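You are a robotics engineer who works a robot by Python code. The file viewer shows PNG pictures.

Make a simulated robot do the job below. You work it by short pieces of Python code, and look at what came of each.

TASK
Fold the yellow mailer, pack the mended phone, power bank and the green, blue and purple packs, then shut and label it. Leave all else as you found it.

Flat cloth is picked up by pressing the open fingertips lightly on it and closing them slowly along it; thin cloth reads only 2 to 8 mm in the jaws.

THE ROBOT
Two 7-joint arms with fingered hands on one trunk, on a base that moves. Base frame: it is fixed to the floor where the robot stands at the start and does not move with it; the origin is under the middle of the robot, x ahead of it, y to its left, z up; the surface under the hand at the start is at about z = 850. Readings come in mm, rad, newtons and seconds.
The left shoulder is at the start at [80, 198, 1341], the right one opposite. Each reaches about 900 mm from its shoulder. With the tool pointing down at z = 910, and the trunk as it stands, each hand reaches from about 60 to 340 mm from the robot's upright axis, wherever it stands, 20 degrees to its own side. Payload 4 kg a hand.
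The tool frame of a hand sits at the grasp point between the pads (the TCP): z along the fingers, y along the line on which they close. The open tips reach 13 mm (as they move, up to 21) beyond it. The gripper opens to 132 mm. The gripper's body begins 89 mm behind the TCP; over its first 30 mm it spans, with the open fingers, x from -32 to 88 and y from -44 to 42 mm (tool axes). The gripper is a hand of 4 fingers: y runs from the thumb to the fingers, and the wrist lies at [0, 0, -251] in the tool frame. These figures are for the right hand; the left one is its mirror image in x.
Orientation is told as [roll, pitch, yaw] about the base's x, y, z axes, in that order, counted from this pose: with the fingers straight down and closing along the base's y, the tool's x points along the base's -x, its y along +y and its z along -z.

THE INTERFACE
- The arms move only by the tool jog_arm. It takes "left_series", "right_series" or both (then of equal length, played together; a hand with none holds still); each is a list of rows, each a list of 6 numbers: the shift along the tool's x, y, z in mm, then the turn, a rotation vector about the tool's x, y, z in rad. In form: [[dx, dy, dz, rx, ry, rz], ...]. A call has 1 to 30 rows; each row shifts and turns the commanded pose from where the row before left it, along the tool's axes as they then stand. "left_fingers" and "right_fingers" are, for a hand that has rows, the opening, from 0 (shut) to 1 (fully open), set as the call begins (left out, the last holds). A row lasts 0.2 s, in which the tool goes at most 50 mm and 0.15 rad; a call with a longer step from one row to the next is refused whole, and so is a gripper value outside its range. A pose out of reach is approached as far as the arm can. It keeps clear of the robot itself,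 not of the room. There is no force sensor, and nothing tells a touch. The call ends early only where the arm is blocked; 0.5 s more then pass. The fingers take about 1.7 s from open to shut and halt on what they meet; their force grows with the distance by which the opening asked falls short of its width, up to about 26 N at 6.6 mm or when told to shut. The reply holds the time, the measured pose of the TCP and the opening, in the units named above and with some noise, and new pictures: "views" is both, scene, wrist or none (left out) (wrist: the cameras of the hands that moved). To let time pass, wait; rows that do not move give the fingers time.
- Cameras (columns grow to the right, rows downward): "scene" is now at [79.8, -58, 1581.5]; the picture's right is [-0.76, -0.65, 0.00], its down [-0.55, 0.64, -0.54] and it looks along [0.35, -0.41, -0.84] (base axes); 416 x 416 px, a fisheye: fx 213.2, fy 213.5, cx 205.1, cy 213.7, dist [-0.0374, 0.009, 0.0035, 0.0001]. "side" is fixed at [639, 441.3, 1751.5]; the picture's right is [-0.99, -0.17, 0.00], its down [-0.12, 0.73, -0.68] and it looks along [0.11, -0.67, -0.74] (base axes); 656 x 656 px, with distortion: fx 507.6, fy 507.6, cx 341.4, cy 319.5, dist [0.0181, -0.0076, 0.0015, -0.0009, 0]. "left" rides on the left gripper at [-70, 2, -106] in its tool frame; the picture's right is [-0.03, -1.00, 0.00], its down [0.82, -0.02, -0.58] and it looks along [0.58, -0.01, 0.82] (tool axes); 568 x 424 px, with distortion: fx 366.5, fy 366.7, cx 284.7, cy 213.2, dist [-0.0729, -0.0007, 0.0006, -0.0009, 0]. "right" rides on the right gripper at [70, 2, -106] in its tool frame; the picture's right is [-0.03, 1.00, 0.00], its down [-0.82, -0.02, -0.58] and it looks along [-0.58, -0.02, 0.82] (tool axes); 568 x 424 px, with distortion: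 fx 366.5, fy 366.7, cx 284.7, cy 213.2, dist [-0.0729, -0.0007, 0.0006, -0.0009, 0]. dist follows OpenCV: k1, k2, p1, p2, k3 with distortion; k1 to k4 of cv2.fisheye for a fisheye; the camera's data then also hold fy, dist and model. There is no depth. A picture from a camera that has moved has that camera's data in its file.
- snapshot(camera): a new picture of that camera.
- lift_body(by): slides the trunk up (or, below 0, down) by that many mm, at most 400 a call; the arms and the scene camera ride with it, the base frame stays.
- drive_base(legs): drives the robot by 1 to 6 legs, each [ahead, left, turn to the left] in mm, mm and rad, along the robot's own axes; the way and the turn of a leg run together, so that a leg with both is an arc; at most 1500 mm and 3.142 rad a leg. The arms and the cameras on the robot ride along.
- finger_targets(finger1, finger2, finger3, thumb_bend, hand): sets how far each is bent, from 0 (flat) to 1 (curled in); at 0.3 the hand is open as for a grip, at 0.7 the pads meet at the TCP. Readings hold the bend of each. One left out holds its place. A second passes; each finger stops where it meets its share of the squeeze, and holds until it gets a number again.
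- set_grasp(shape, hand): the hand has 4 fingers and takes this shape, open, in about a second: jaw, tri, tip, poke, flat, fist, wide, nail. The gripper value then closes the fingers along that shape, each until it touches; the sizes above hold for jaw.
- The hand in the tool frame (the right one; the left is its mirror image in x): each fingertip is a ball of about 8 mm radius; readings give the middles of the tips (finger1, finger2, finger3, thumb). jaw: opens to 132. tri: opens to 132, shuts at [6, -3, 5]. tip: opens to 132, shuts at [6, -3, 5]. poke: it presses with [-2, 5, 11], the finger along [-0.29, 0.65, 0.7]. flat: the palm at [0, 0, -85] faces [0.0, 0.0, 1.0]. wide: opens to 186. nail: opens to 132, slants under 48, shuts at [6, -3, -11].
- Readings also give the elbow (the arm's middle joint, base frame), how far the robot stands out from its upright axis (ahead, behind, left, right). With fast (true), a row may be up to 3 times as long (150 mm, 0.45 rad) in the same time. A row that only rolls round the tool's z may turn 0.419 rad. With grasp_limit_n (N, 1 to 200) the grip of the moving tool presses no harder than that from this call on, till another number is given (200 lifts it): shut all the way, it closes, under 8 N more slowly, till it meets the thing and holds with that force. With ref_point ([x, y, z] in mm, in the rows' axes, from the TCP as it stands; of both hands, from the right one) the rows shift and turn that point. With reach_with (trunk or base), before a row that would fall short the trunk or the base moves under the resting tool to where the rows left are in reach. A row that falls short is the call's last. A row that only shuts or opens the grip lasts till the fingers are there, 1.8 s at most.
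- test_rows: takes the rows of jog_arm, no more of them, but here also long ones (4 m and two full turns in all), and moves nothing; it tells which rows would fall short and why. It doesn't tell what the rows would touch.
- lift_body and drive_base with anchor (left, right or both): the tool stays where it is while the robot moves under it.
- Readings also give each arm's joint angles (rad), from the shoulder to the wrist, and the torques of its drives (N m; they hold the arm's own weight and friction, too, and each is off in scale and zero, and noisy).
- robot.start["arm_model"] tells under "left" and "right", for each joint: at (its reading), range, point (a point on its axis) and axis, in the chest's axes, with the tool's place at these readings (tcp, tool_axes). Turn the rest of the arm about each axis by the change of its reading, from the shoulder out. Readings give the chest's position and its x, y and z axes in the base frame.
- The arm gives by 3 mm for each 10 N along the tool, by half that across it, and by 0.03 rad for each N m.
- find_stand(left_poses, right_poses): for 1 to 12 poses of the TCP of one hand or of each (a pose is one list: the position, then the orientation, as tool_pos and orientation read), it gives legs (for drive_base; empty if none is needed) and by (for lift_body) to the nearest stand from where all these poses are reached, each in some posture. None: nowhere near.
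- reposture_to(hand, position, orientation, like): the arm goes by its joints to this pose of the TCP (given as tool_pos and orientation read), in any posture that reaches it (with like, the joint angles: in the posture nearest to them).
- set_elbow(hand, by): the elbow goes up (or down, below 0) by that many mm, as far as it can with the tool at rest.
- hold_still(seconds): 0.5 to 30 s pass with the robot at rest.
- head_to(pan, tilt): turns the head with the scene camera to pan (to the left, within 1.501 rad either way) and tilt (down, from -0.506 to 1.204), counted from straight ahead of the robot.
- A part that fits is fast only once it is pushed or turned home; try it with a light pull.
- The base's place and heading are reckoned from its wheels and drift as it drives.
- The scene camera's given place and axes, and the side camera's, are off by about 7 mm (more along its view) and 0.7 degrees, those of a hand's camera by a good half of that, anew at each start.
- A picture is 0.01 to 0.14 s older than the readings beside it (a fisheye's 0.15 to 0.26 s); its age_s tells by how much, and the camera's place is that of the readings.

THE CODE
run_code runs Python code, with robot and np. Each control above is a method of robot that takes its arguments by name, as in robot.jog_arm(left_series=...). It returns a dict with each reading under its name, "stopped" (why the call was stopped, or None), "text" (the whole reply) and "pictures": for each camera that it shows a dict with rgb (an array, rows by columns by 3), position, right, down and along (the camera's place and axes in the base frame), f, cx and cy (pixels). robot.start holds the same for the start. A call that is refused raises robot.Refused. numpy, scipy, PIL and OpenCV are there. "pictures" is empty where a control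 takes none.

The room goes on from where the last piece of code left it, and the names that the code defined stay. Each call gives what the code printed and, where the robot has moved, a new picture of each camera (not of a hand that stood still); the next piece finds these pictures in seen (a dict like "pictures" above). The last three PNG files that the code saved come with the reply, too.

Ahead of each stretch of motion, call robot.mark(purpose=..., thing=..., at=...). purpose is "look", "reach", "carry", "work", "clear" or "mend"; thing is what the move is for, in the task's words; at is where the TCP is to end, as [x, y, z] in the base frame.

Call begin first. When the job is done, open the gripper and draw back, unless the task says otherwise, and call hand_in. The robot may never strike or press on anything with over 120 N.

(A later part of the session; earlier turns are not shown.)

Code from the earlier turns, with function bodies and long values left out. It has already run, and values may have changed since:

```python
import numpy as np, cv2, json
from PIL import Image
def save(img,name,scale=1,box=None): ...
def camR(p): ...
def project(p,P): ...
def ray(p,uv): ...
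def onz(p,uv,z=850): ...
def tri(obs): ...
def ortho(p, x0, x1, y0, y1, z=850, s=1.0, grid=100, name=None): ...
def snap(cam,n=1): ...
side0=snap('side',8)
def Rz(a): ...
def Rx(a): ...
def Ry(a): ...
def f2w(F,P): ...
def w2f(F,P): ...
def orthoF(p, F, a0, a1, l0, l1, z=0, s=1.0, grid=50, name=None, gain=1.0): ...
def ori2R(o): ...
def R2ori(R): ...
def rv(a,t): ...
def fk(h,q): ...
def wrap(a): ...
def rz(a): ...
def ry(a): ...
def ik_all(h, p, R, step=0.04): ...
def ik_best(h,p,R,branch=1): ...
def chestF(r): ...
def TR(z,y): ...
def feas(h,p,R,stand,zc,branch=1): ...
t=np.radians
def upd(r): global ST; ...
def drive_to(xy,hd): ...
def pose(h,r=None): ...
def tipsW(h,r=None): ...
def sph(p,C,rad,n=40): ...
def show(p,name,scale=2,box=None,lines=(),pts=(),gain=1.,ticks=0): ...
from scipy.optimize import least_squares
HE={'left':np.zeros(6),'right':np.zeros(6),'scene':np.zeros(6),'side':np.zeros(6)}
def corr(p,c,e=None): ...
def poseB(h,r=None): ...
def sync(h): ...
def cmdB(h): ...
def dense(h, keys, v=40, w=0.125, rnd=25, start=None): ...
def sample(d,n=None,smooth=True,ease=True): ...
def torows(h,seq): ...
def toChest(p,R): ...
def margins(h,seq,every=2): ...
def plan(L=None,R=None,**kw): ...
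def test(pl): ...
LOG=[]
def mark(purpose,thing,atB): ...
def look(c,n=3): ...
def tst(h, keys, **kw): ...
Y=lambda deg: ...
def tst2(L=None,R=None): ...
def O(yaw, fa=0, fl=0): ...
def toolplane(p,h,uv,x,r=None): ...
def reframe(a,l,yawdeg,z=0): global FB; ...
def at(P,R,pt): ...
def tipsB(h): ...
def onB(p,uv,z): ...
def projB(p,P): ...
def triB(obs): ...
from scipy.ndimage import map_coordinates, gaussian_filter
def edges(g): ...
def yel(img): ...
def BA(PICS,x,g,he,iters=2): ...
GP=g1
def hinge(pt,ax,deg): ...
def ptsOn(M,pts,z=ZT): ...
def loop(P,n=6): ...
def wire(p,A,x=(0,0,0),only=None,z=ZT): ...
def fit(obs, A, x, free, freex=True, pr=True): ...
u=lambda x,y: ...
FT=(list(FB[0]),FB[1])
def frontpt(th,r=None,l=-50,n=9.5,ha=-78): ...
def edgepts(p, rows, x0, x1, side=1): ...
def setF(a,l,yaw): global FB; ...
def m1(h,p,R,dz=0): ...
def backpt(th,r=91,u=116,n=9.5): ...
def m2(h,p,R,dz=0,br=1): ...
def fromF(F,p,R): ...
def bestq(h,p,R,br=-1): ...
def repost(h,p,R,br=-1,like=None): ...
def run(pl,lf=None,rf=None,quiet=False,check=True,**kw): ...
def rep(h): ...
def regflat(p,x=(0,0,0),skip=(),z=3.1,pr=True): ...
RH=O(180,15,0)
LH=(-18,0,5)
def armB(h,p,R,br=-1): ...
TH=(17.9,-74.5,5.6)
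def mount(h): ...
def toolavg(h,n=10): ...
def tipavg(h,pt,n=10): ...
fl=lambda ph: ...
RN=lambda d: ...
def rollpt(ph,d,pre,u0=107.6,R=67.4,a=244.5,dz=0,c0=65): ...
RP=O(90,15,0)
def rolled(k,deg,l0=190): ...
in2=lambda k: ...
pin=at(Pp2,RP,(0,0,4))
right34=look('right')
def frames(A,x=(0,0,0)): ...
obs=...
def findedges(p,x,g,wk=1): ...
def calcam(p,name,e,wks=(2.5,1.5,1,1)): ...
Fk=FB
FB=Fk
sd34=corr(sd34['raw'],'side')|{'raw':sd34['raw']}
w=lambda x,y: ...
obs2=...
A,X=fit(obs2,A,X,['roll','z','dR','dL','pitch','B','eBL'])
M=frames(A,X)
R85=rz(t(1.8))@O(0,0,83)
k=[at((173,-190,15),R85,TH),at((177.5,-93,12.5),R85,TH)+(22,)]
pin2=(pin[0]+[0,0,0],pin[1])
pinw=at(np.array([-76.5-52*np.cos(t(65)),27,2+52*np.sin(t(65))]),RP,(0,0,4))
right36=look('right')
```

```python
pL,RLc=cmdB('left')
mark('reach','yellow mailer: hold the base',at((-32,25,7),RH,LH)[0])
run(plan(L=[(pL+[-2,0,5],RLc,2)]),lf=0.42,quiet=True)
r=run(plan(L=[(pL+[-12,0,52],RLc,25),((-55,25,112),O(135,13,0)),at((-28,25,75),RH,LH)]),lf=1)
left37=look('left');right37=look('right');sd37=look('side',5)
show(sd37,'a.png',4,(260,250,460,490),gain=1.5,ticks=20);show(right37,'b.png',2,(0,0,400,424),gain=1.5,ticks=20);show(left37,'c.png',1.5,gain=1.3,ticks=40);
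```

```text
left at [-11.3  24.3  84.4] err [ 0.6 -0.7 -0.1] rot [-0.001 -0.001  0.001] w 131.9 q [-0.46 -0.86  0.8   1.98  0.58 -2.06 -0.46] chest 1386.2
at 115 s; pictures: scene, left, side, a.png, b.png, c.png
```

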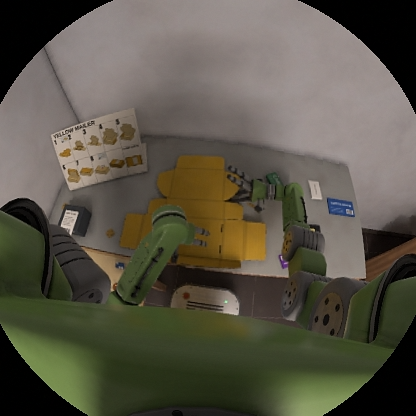

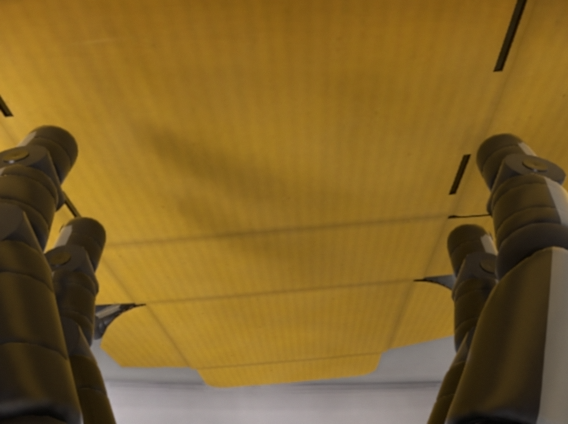

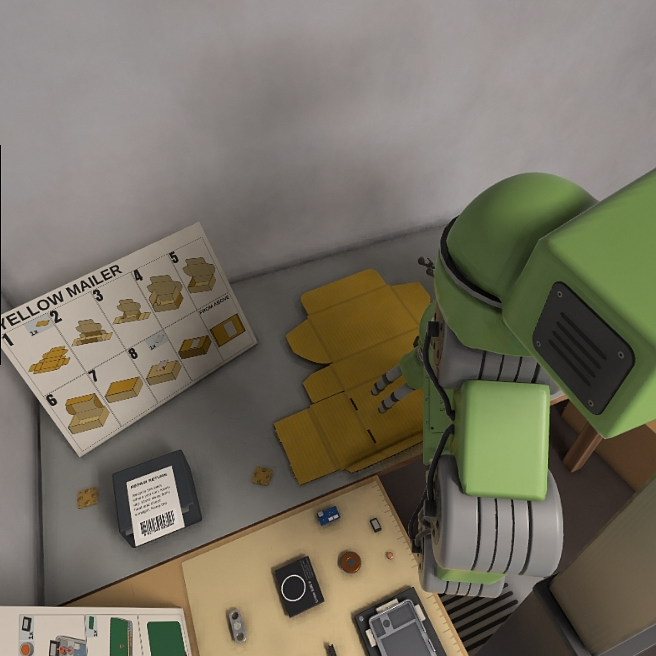

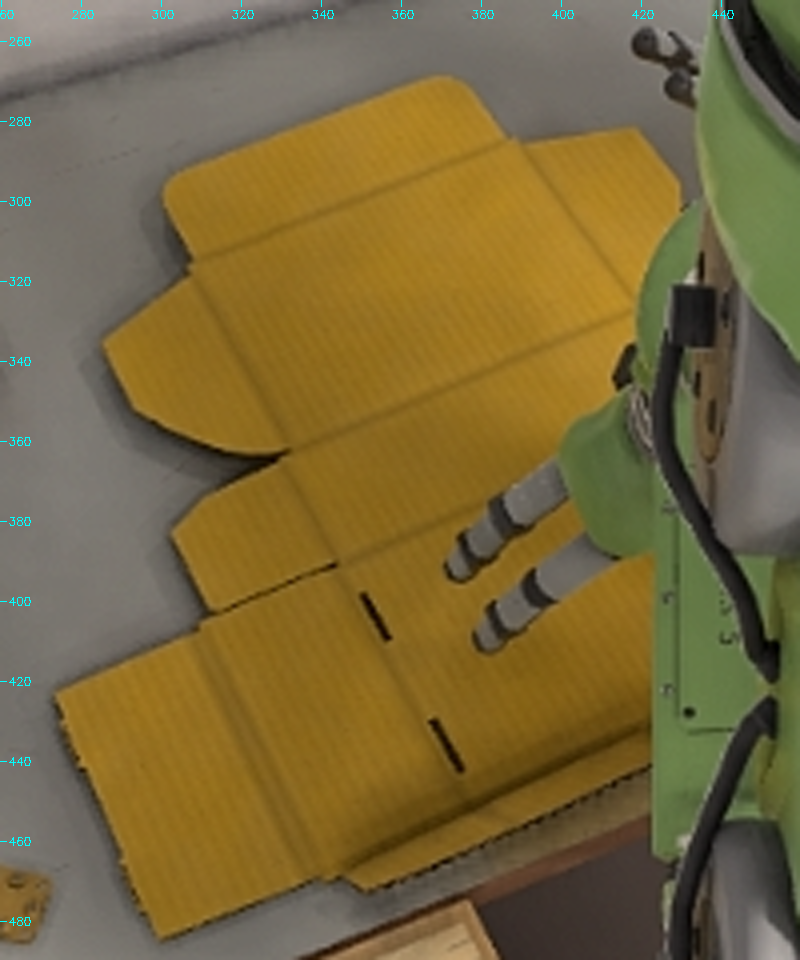

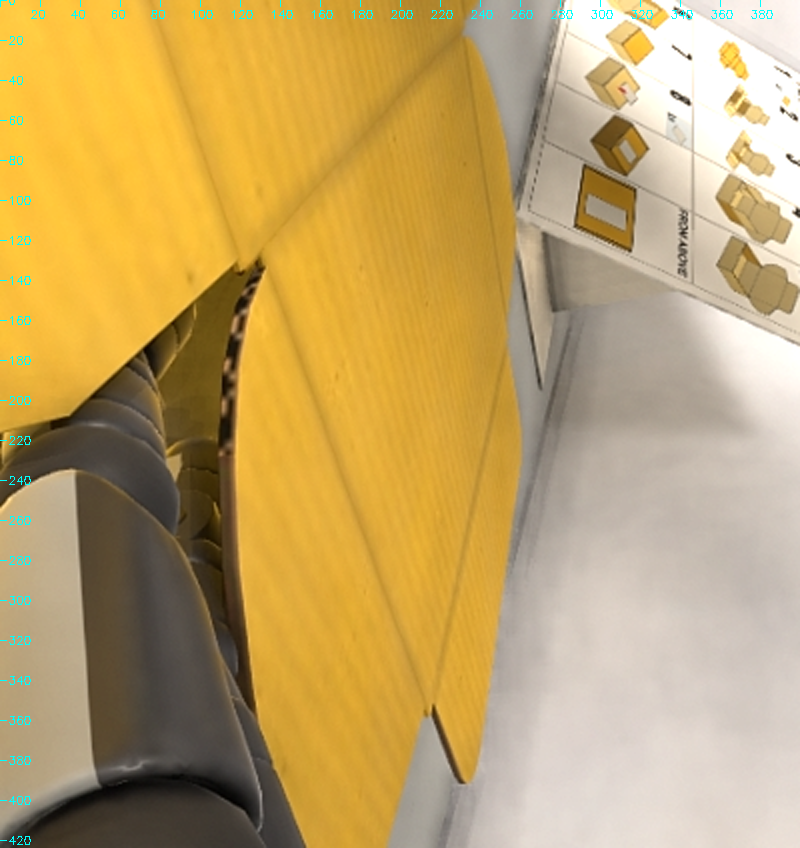

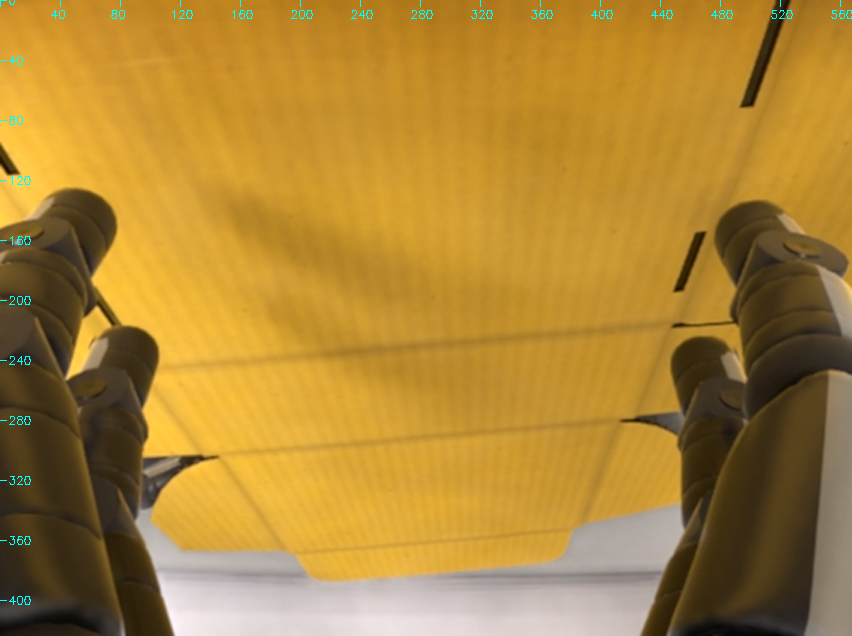

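```python
obs=[(left37,'base',(-24.7,114.7),(498,71)),(left37,'base',(24.7,114.7),(467,155)),(left37,'base',(56.4,114.7),(452,194)),(left37,'base',(-24.7,-114.7),(8,116)),(left37,'dR',(271,-176.4),(121,366)),
(right37,'dR',(154,-109),(132,127)),(right37,'eBR',(149,-165),(36,207)),(right37,'dR',(295,-109),(212,354)),
(sd37,'dL',(271,176.4),(285.3,335.5)),(sd37,'dR',(271,-176.4),(418.7,281.7)),(sd37,'IL',(70.6,279.4),(273.3,423)),(sd37,'IL',(-70.6,279.4),(299.5,484)),(sd37,'base',(40.5,114.7),(353.5,403.8)),(sd37,'base',(-40.5,114.7),(371,436))]
A,X=fit(obs,{'F':58,'roll':5,'z':20,'dR':3},(5,10,2),['roll','z','dR','pitch','B','AL'])
M=frames(A,X);Mi=np.linalg.inv(M['Lid']);print('fingers in lid coordinates',(np.c_[tipsB('right'),np.ones(4)]@Mi.T)[2:,:3].round(1))
```

```text
x [ 9.6 13.7  3.7] {'roll': 5.1, 'z': 15.3, 'dR': 3.0, 'pitch': 1.7, 'B': 0.6, 'AL': 2.0} res [ 0.5  0.8  0.3 -1.2 -0.4 -0.5  0.2 -0.4 -1.2 -0.3  1.1 -2.2 -0.3  2.3
 -0.4 -1.1  0.4 -0.1  0.5 -0.2 -0.6 -0.1 -1.4  0.6 -0.8 -0.3 -0.6 -0.2]
fingers in lid coordinates [[ 195.6 -119.2  -21.3]
 [ 159.8 -118.2  -18.7]]
at 115 s; pictures: none, as the robot has not moved
```

```python
reframe(9,12,3.5)
r=run(plan(L=[at((-36,8,34),RH,LH)+(20,),at((-37,8,12),RH,LH)+(7,),at((-37,8,3.5),RH,LH)+(3,)]));rep('right')
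left38=look('left');right38=look('right');sd38=look('side',5)
A={'F':58,'B':15,'dR':12}
show(sd38,'a.png',4,(260,240,460,490),gain=1.5,ticks=20,lines=wire(sd38,A));show(right38,'b.png',2,(0,0,400,424),gain=1.5,ticks=20,lines=wire(right38,A));
print(tipsB('right').round(1))
```

```text
left at [-20.5   7.8  20. ] err [ 0.4 -0.2  7. ] rot [-0.004  0.005 -0.001] w 131.1 q [-0.5  -0.79  0.67  1.86  0.45 -1.83 -0.47] chest 1386.8
right at [ 179.3 -112.5   86.6] err [-0.5 -0.4 -0.5] rot [ 0.002 -0.     0.   ] w 164.0 q [ 0.14  0.29  0.48  0.36  2.08 -2.03 -1.35] chest 1386.8
[[ 161.2 -111.8  191.6]
 [ 197.3 -112.9  190.5]
 [ 197.3 -117.4   10.5]
 [ 160.9 -116.1   12.6]]
at 118 s; pictures: scene, left, side, a.png, b.png
```

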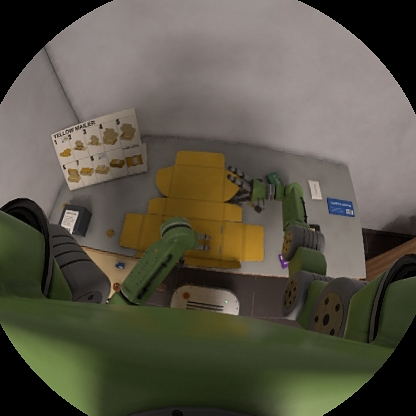

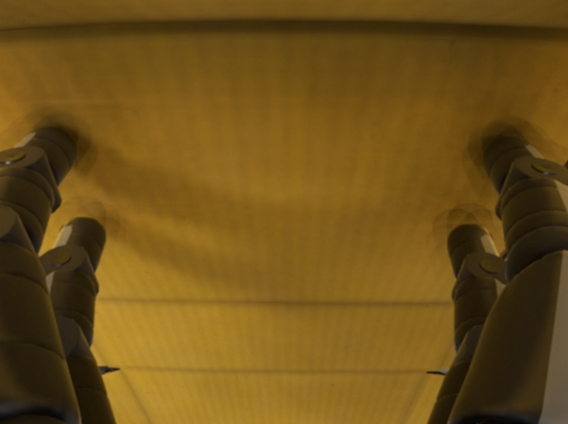

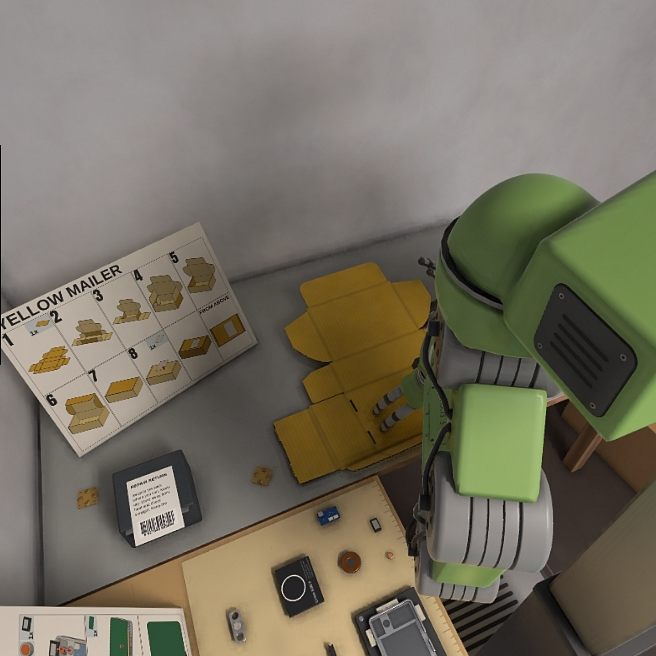

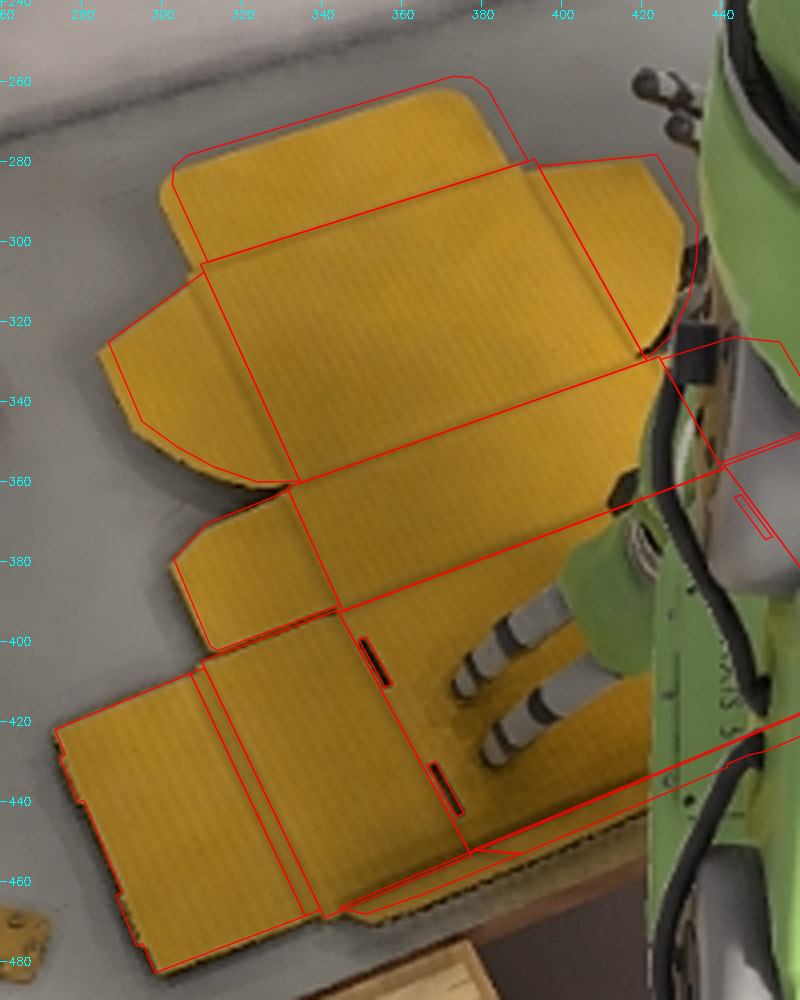

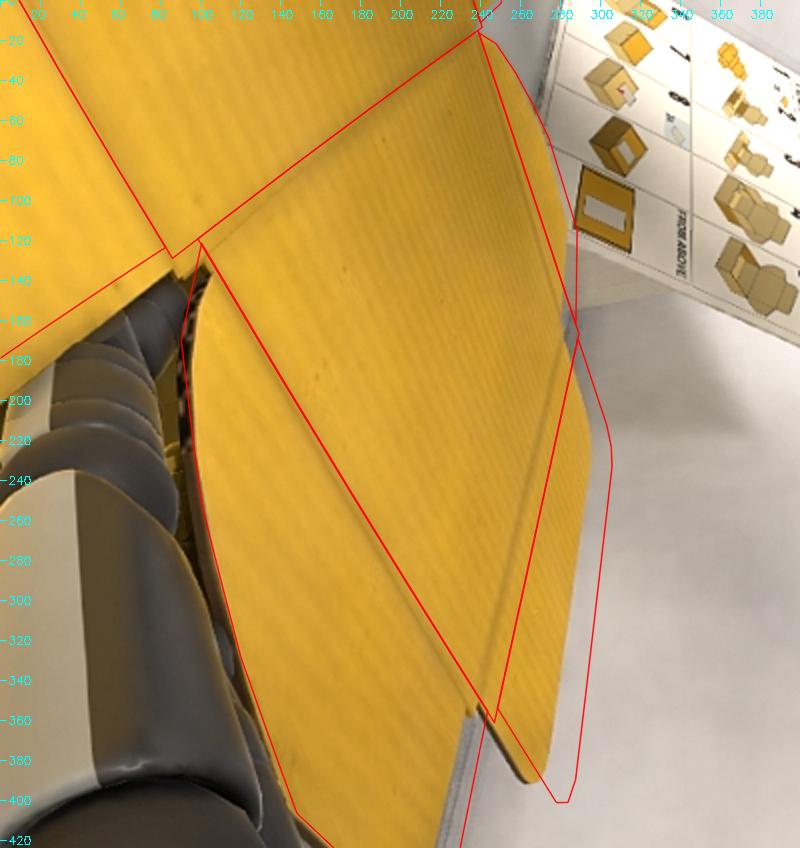

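```python
def backpt(th,r=None,u=112,n=9.5,ha=78.5):
    r=r or 97-0.09*(th-20)
    th=t(th);return np.array([ha+r*np.cos(th)+n*np.sin(th),-u,2+r*np.sin(th)-n*np.cos(th)])
R88=O(0,0,88)
k=[at(backpt(17,92,114),O(0,0,85),TH)+(8,),at(backpt(28),R88,TH)+(14,)]+[at(backpt(th),R88,TH)+(18,) for th in (42,56,70)]
mark('work','yellow mailer: back wall',k[-1][0])
r=run(plan(R=k));rep('left')
right39=look('right');sd39=look('side',4)
A={'F':58,'B':66,'Lid':5,'dR':10}
show(sd39,'a.png',3,(250,230,460,490),gain=1.5,ticks=20,lines=wire(sd39,A));
```

```text
right at [ 136.2 -115.2  160.6] err [-0.8 -0.2  0.3] rot [-0.008 -0.011 -0.003] w 168.4 q [ 0.17 -0.09  0.84  0.6   2.26 -2.19 -1.04] chest 1386.9
left at [-20.5  10.4  20.2] err [0.5 2.4 7.2] rot [0.002 0.005 0.001] w 132.0 q [-0.5  -0.76  0.63  1.89  0.46 -1.86 -0.46] chest 1386.9
at 120 s; pictures: scene, right, side, a.png
```

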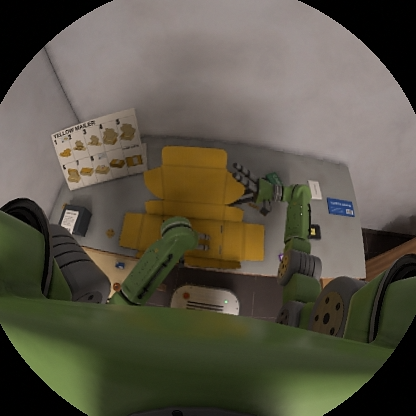

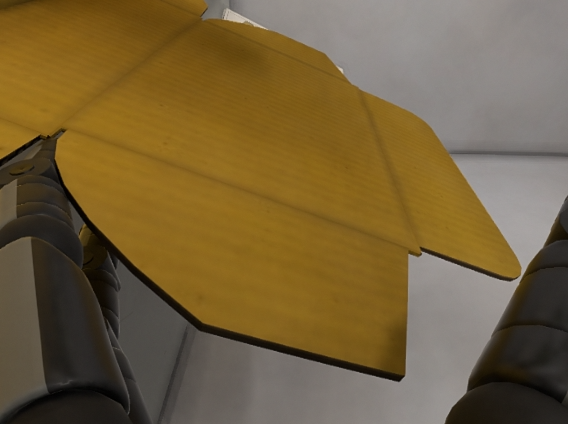

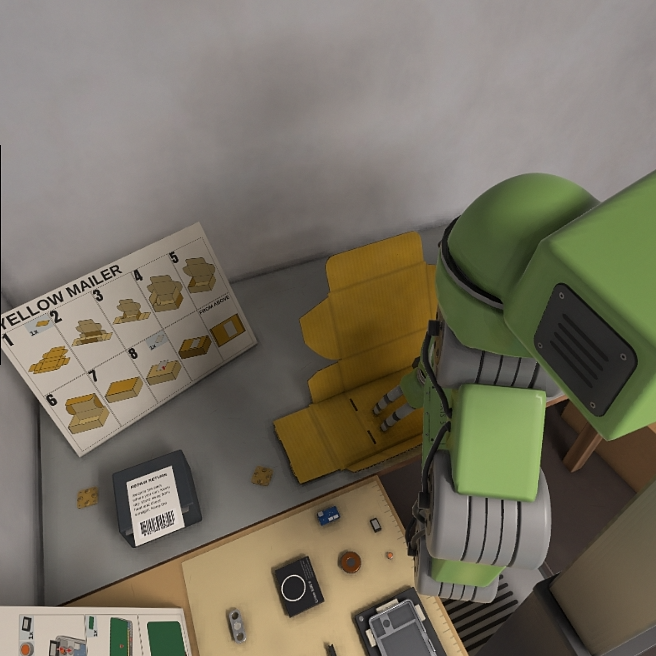

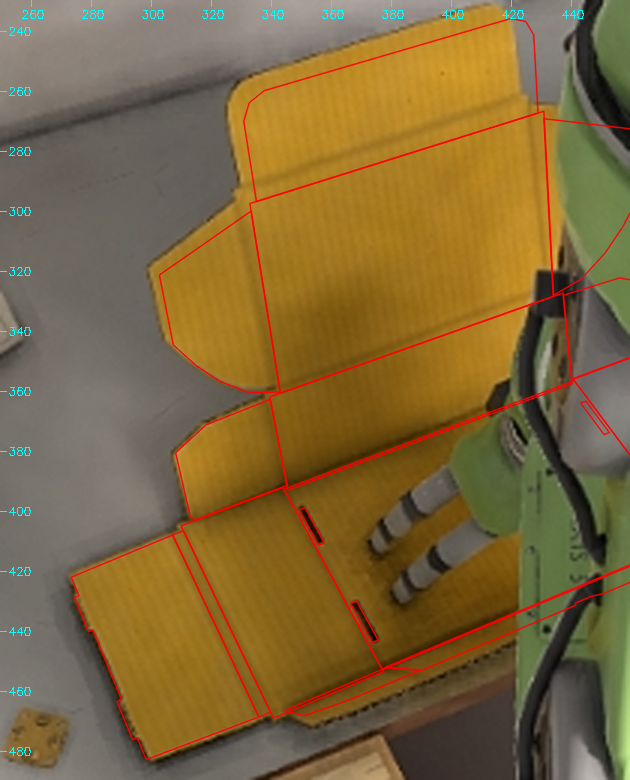

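```python
k=[at(backpt(th),R88,TH)+(18,) for th in (85,100,115)]
mark('work','yellow mailer: back wall',k[-1][0])
r=run(plan(R=k))
right40=look('right');sd40=look('side',4)
k=[at(backpt(th),R88,TH)+(22,) for th in (100,85,70,56)]
r=run(plan(R=k))
right41=look('right');sd41=look('side',4)
a=show(sd40,None,3,(260,230,460,490),gain=1.5,lines=wire(sd40,{'F':58,'B':108,'Lid':3,'dR':5}));b=show(sd41,None,3,(260,230,460,490),gain=1.5,lines=wire(sd41,{'F':58,'B':52,'Lid':0,'dR':5}));Image.fromarray(np.hstack([a,b])).save('a.png')
```

```text
right at [  67.3 -116.1  162.8] err [-0.3 -1.1  2. ] rot [-0.003 -0.01  -0.004] w 164.1 q [ 0.21 -0.4   0.99  0.8   2.3  -2.26 -0.97] chest 1387.0
right at [ 157.4 -116.5  148.3] err [ 0.7 -1.5 -0.8] rot [-0.003 -0.004 -0.002] w 163.3 q [ 0.16  0.06  0.71  0.52  2.24 -2.17 -1.1 ] chest 1387.0
at 124 s; pictures: scene, right, side, a.png
```

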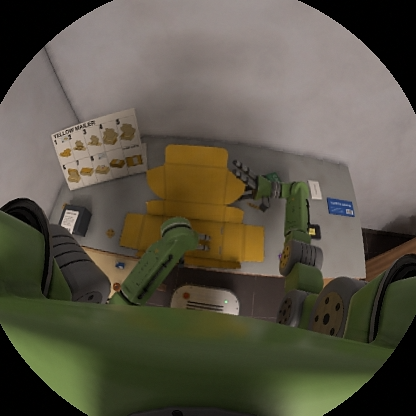

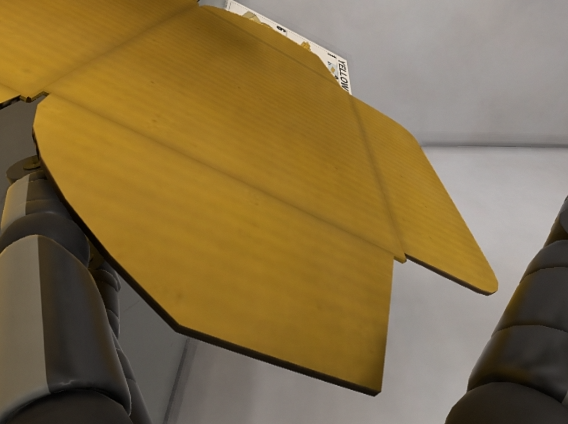

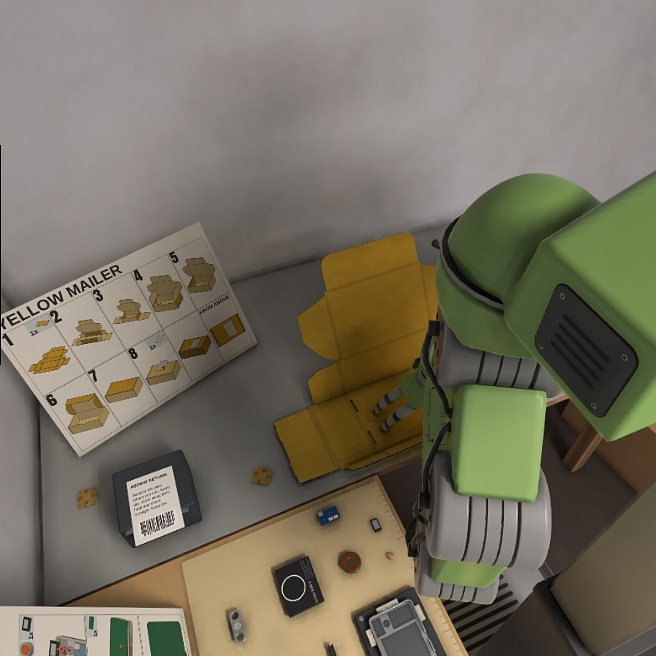

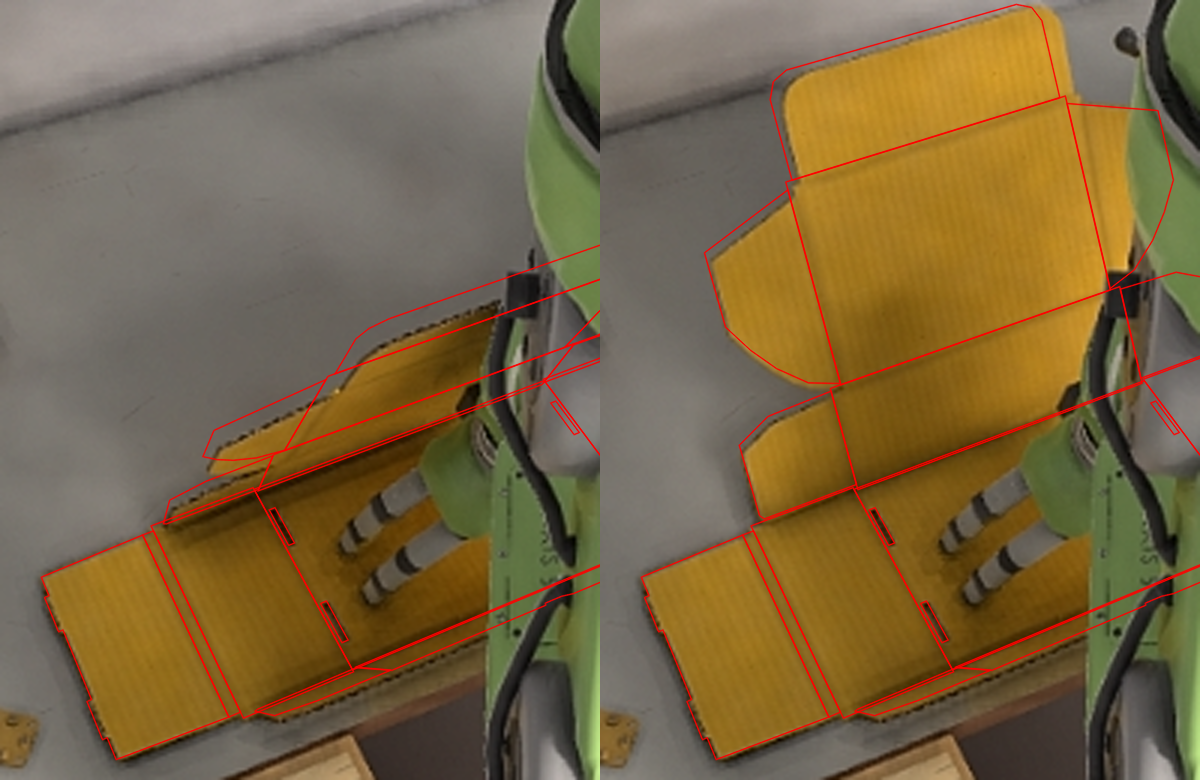

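```python
RW=O(90,0,0);LW=(0,0,5)
Lk=[at((-33,12,30),RH,LH)+(15,),((-8,100,55),O(150,6,0)),((0,215,50),O(100,0,0)),at((0,244,18),RW,LW)+(18,),at((0,244,4.5),RW,LW)+(4,)]
mark('reach','yellow mailer: hold the left wing',Lk[-1][0])
r=run(plan(L=Lk,R=[at(backpt(50),R88,TH)]),lf=0.82);print(tipsB('left').round(1))
sd42=look('side',4);left42=look('left')
show(sd42,'a.png',3,(250,230,460,490),gain=1.5,lines=wire(sd42,{'F':58,'B':52,'Lid':0,'dR':5}));
```

```text
left at [2.000e-01 2.459e+02 1.630e+01] err [0.2 1.9 6.8] rot [0.003 0.001 0.   ] w 108.4 q [ 0.51 -0.39  0.49  1.75  0.87 -2.34 -2.75] chest 1387.3
right at [ 163.8 -115.7  143.3] err [-0.5 -0.8  0.5] rot [-0.003 -0.003 -0.002] w 163.3 q [ 0.16  0.12  0.66  0.49  2.23 -2.16 -1.13] chest 1387.3
[[-61.8 264.   11.4]
 [-61.4 227.9  11.4]
 [ 62.7 227.9  11.8]
 [ 61.9 264.5  10.3]]
at 130 s; pictures: scene, right, left, side, a.png
```

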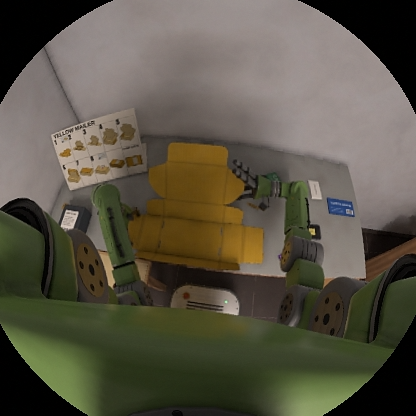

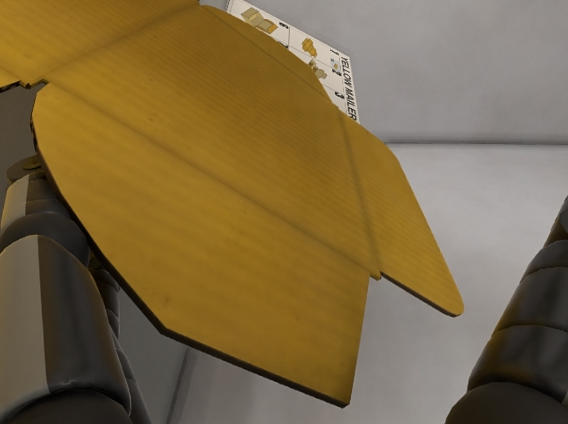

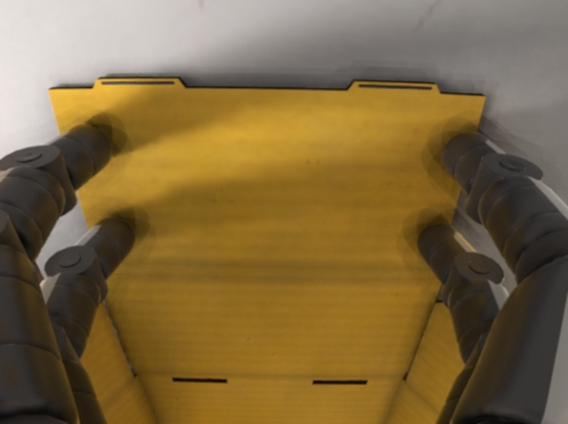

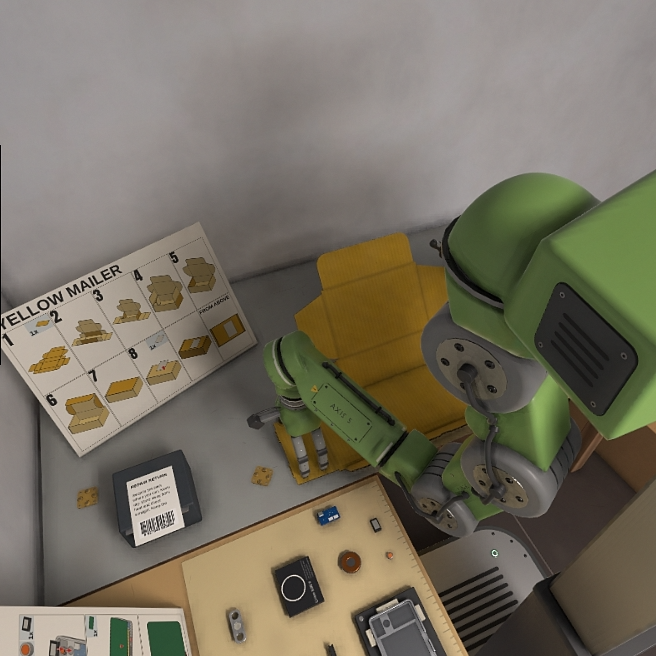

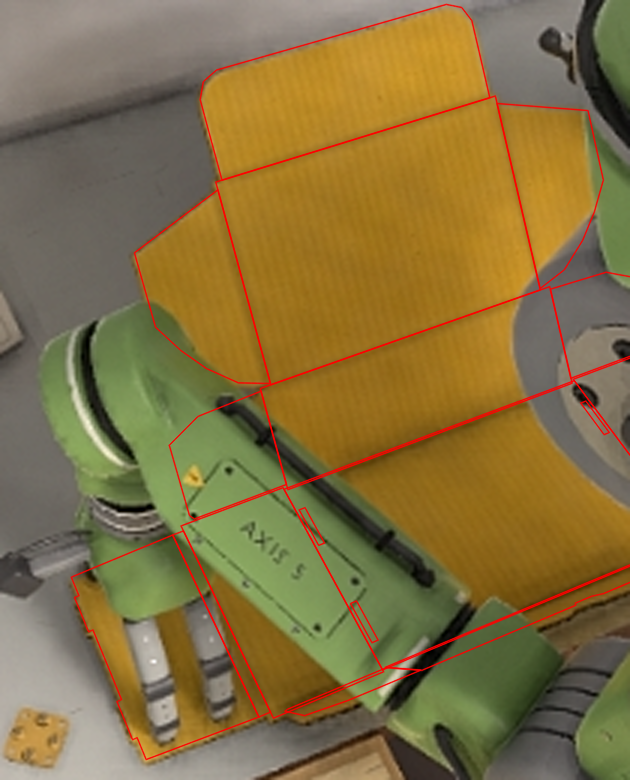

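```python
R82=O(0,0,82)
k=[at(backpt(th),R88,TH)+(20,) for th in (65,82,100,118,135)]
mark('work','yellow mailer: back wall',at(backpt(170),R82,TH)[0])
print(tst2(R=[x[:2] for x in k]+[at(backpt(th),R82,TH) for th in (150,172)]))
r=run(plan(R=k));rep('left')
right43=look('right');sd43=look('side',4);left43=look('left')
show(sd43,'a.png',3,(250,230,460,520),gain=1.5,lines=wire(sd43,{'F':56,'B':133,'Lid':5,'dR':5}));
```

```text
every row is in reach
right at [  41.  -114.8  144.4] err [-0.9  0.2 -0.2] rot [-0.003 -0.005 -0.002] w 162.6 q [ 0.22 -0.47  0.96  0.86  2.3  -2.28 -0.99] chest 1386.5
left at [-1.000e-01  2.456e+02  1.670e+01] err [-0.1  1.6  7.2] rot [ 0.003 -0.    -0.008] w 108.8 q [ 0.51 -0.39  0.49  1.75  0.87 -2.35 -2.75] chest 1386.5
at 132 s; pictures: scene, right, side, a.png
```

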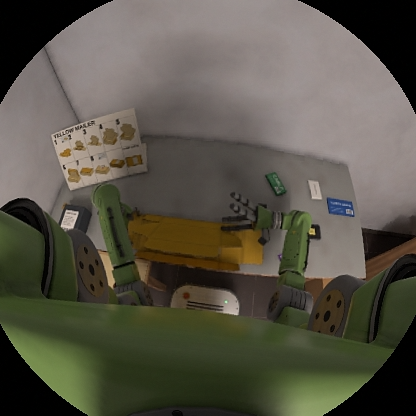

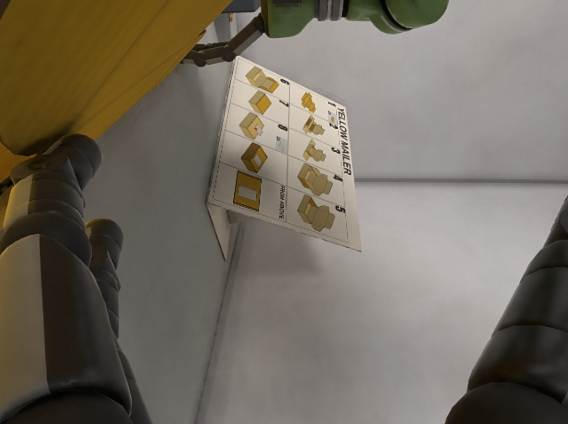

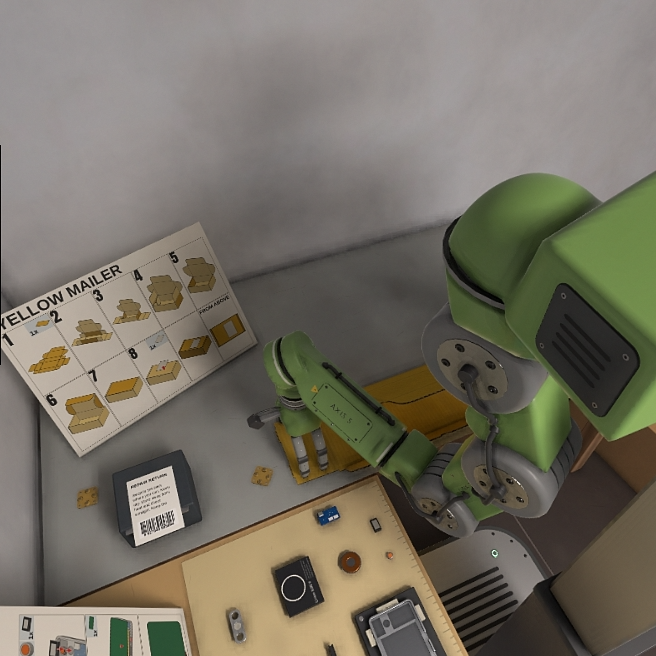

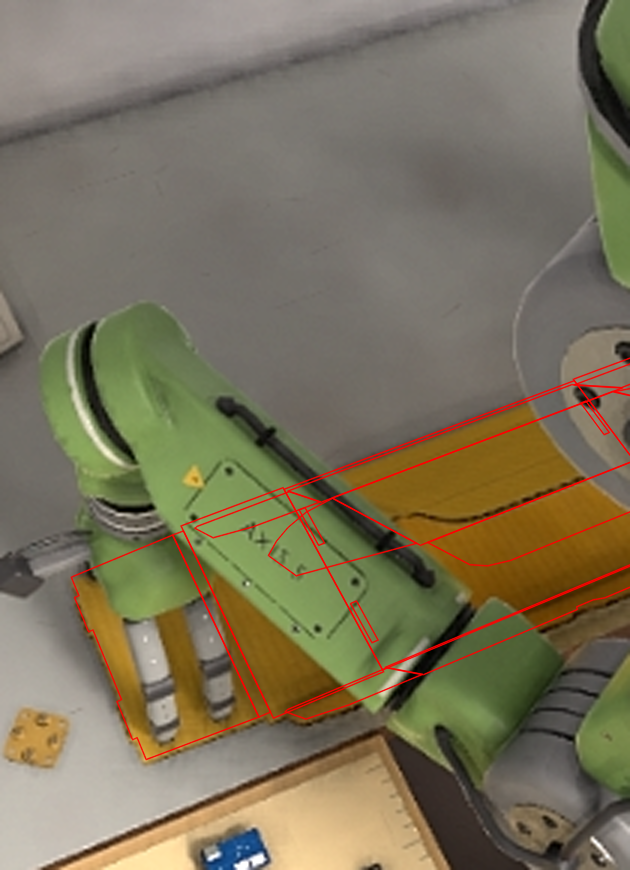

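```python
r=run(plan(R=[at(backpt(150,84),O(0,0,85),TH)+(16,),at(backpt(163,84),R82,TH)+(12,),at(backpt(174,84),R82,TH)+(8,)]));print(r['right_fingertips'])
right44=look('right');sd44=look('side',4);left44=look('left')
k=[at(backpt(th,86),R88,TH)+(22,) for th in (155,135,115,95)]+[at(backpt(74,90),R88,TH)+(20,)]
r=run(plan(R=k))
right45=look('right');sd45=look('side',4);left45=look('left')
a=show(sd44,None,3,(260,230,460,520),gain=1.5,lines=wire(sd44,{'F':56,'B':170,'Lid':-8,'dR':5}));b=show(sd45,None,3,(260,230,460,520),gain=1.5,lines=wire(sd45,{'F':56,'B':83,'Lid':0,'dR':5}));Image.fromarray(np.hstack([a,b])).save('a.png')
```

```text
right at [  22.6 -114.1  109.2] err [ 8.8 -7.  14.4] rot [-0.032 -0.019 -0.004] w 135.2 q [ 0.23 -0.54  0.95  0.94  2.13 -2.22 -1.07] chest 1388.4
[[18.1, 104.3, -12.4], [-18.0, 103.2, -12.3], [-18.2, -74.2, 6.1], [14.4, -44.3, 13.0]]
right at [ 129.1 -114.9  160.9] err [-1.2  0.1  0.4] rot [ 0.005 -0.001  0.003] w 163.3 q [ 0.17 -0.1   0.82  0.63  2.28 -2.21 -1.02] chest 1389.4
at 136 s; pictures: scene, right, side, a.png
```

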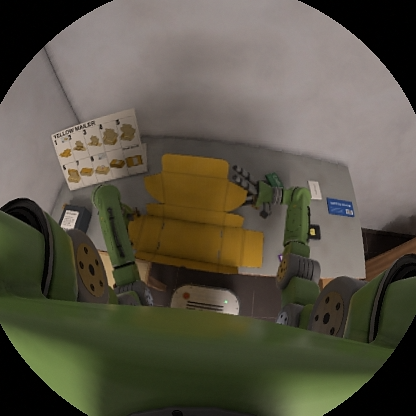

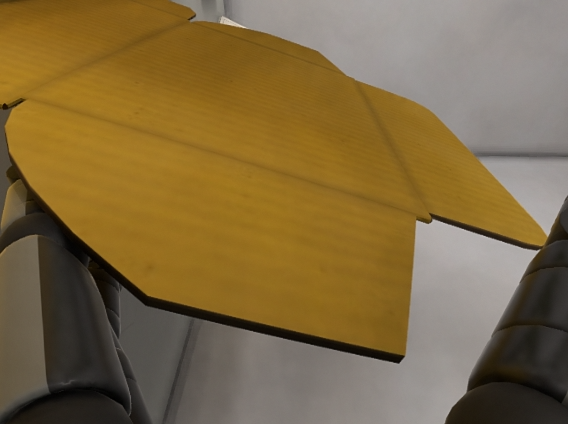

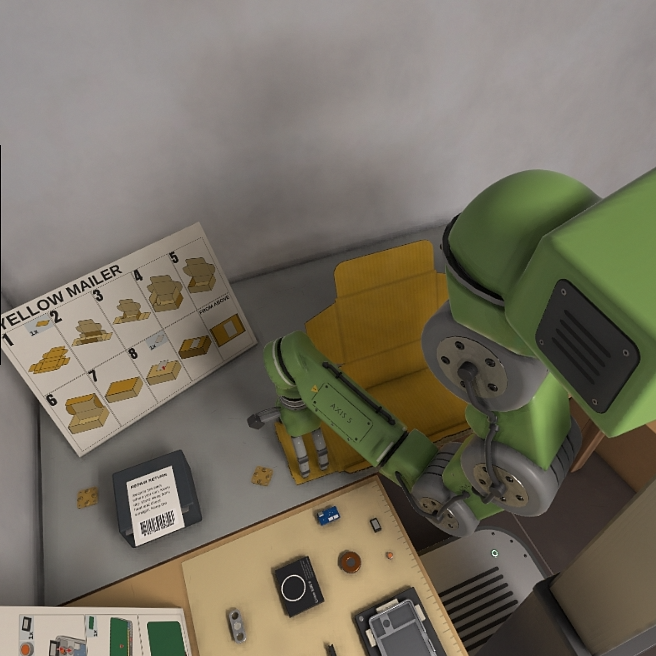

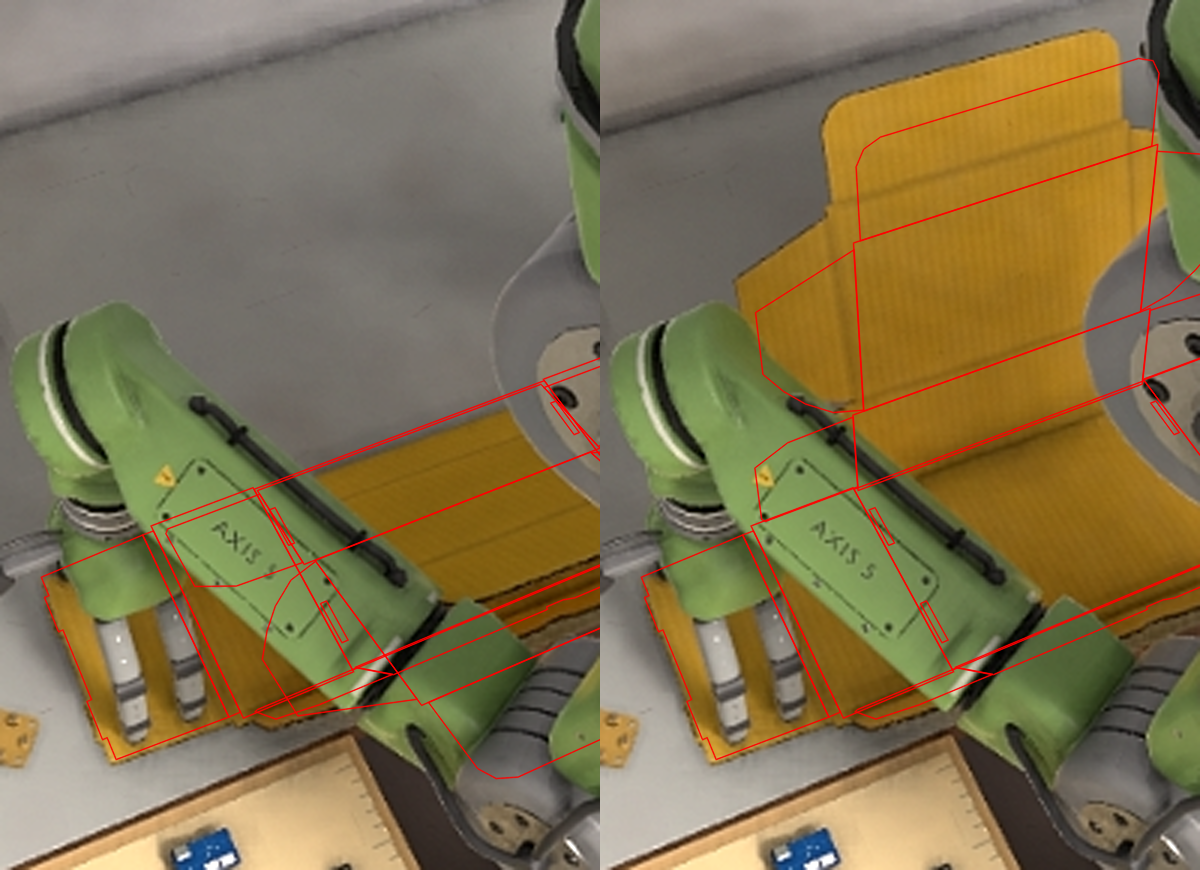

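```python
print(LOG[-3]['right_joint torques'],LOG[-2]['right_joint torques'],LOG[-1]['right_joint torques'])
print(LOG[-3]['left_joint torques'],LOG[-2]['left_joint torques'],LOG[-1]['left_joint torques'])
a=show(right43,None,1.2,gain=1.5);b=show(right44,None,1.2,gain=1.5);Image.fromarray(np.hstack([a,b])).save('a.png')
ims=[show(p,None,2,(60,260,500,424),gain=1.5) for p in (left43,left44,left45)];Image.fromarray(np.vstack(ims)).save('b.png')
show(sd44,'c.png',5,(330,330,520,500),gain=1.6,ticks=20);
```

```text
[0.47, 6.19, 7.73, 3.79, 0.9, 0.05, 0.14] [-4.46, -9.99, -8.54, -6.67, -7.28, -4.65, 0.19] [0.63, 10.67, 11.1, 4.67, 1.2, 0.47, 0.07]
[-1.72, 0.71, 4.86, 3.61, 0.58, 0.6, 0.12] [-2.56, 0.13, 4.69, 3.34, 1.11, 0.48, 0.09] [-1.75, 1.31, 5.44, 3.22, 0.46, 0.38, 0.14]
at 136 s; pictures: a.png, b.png, c.png
```

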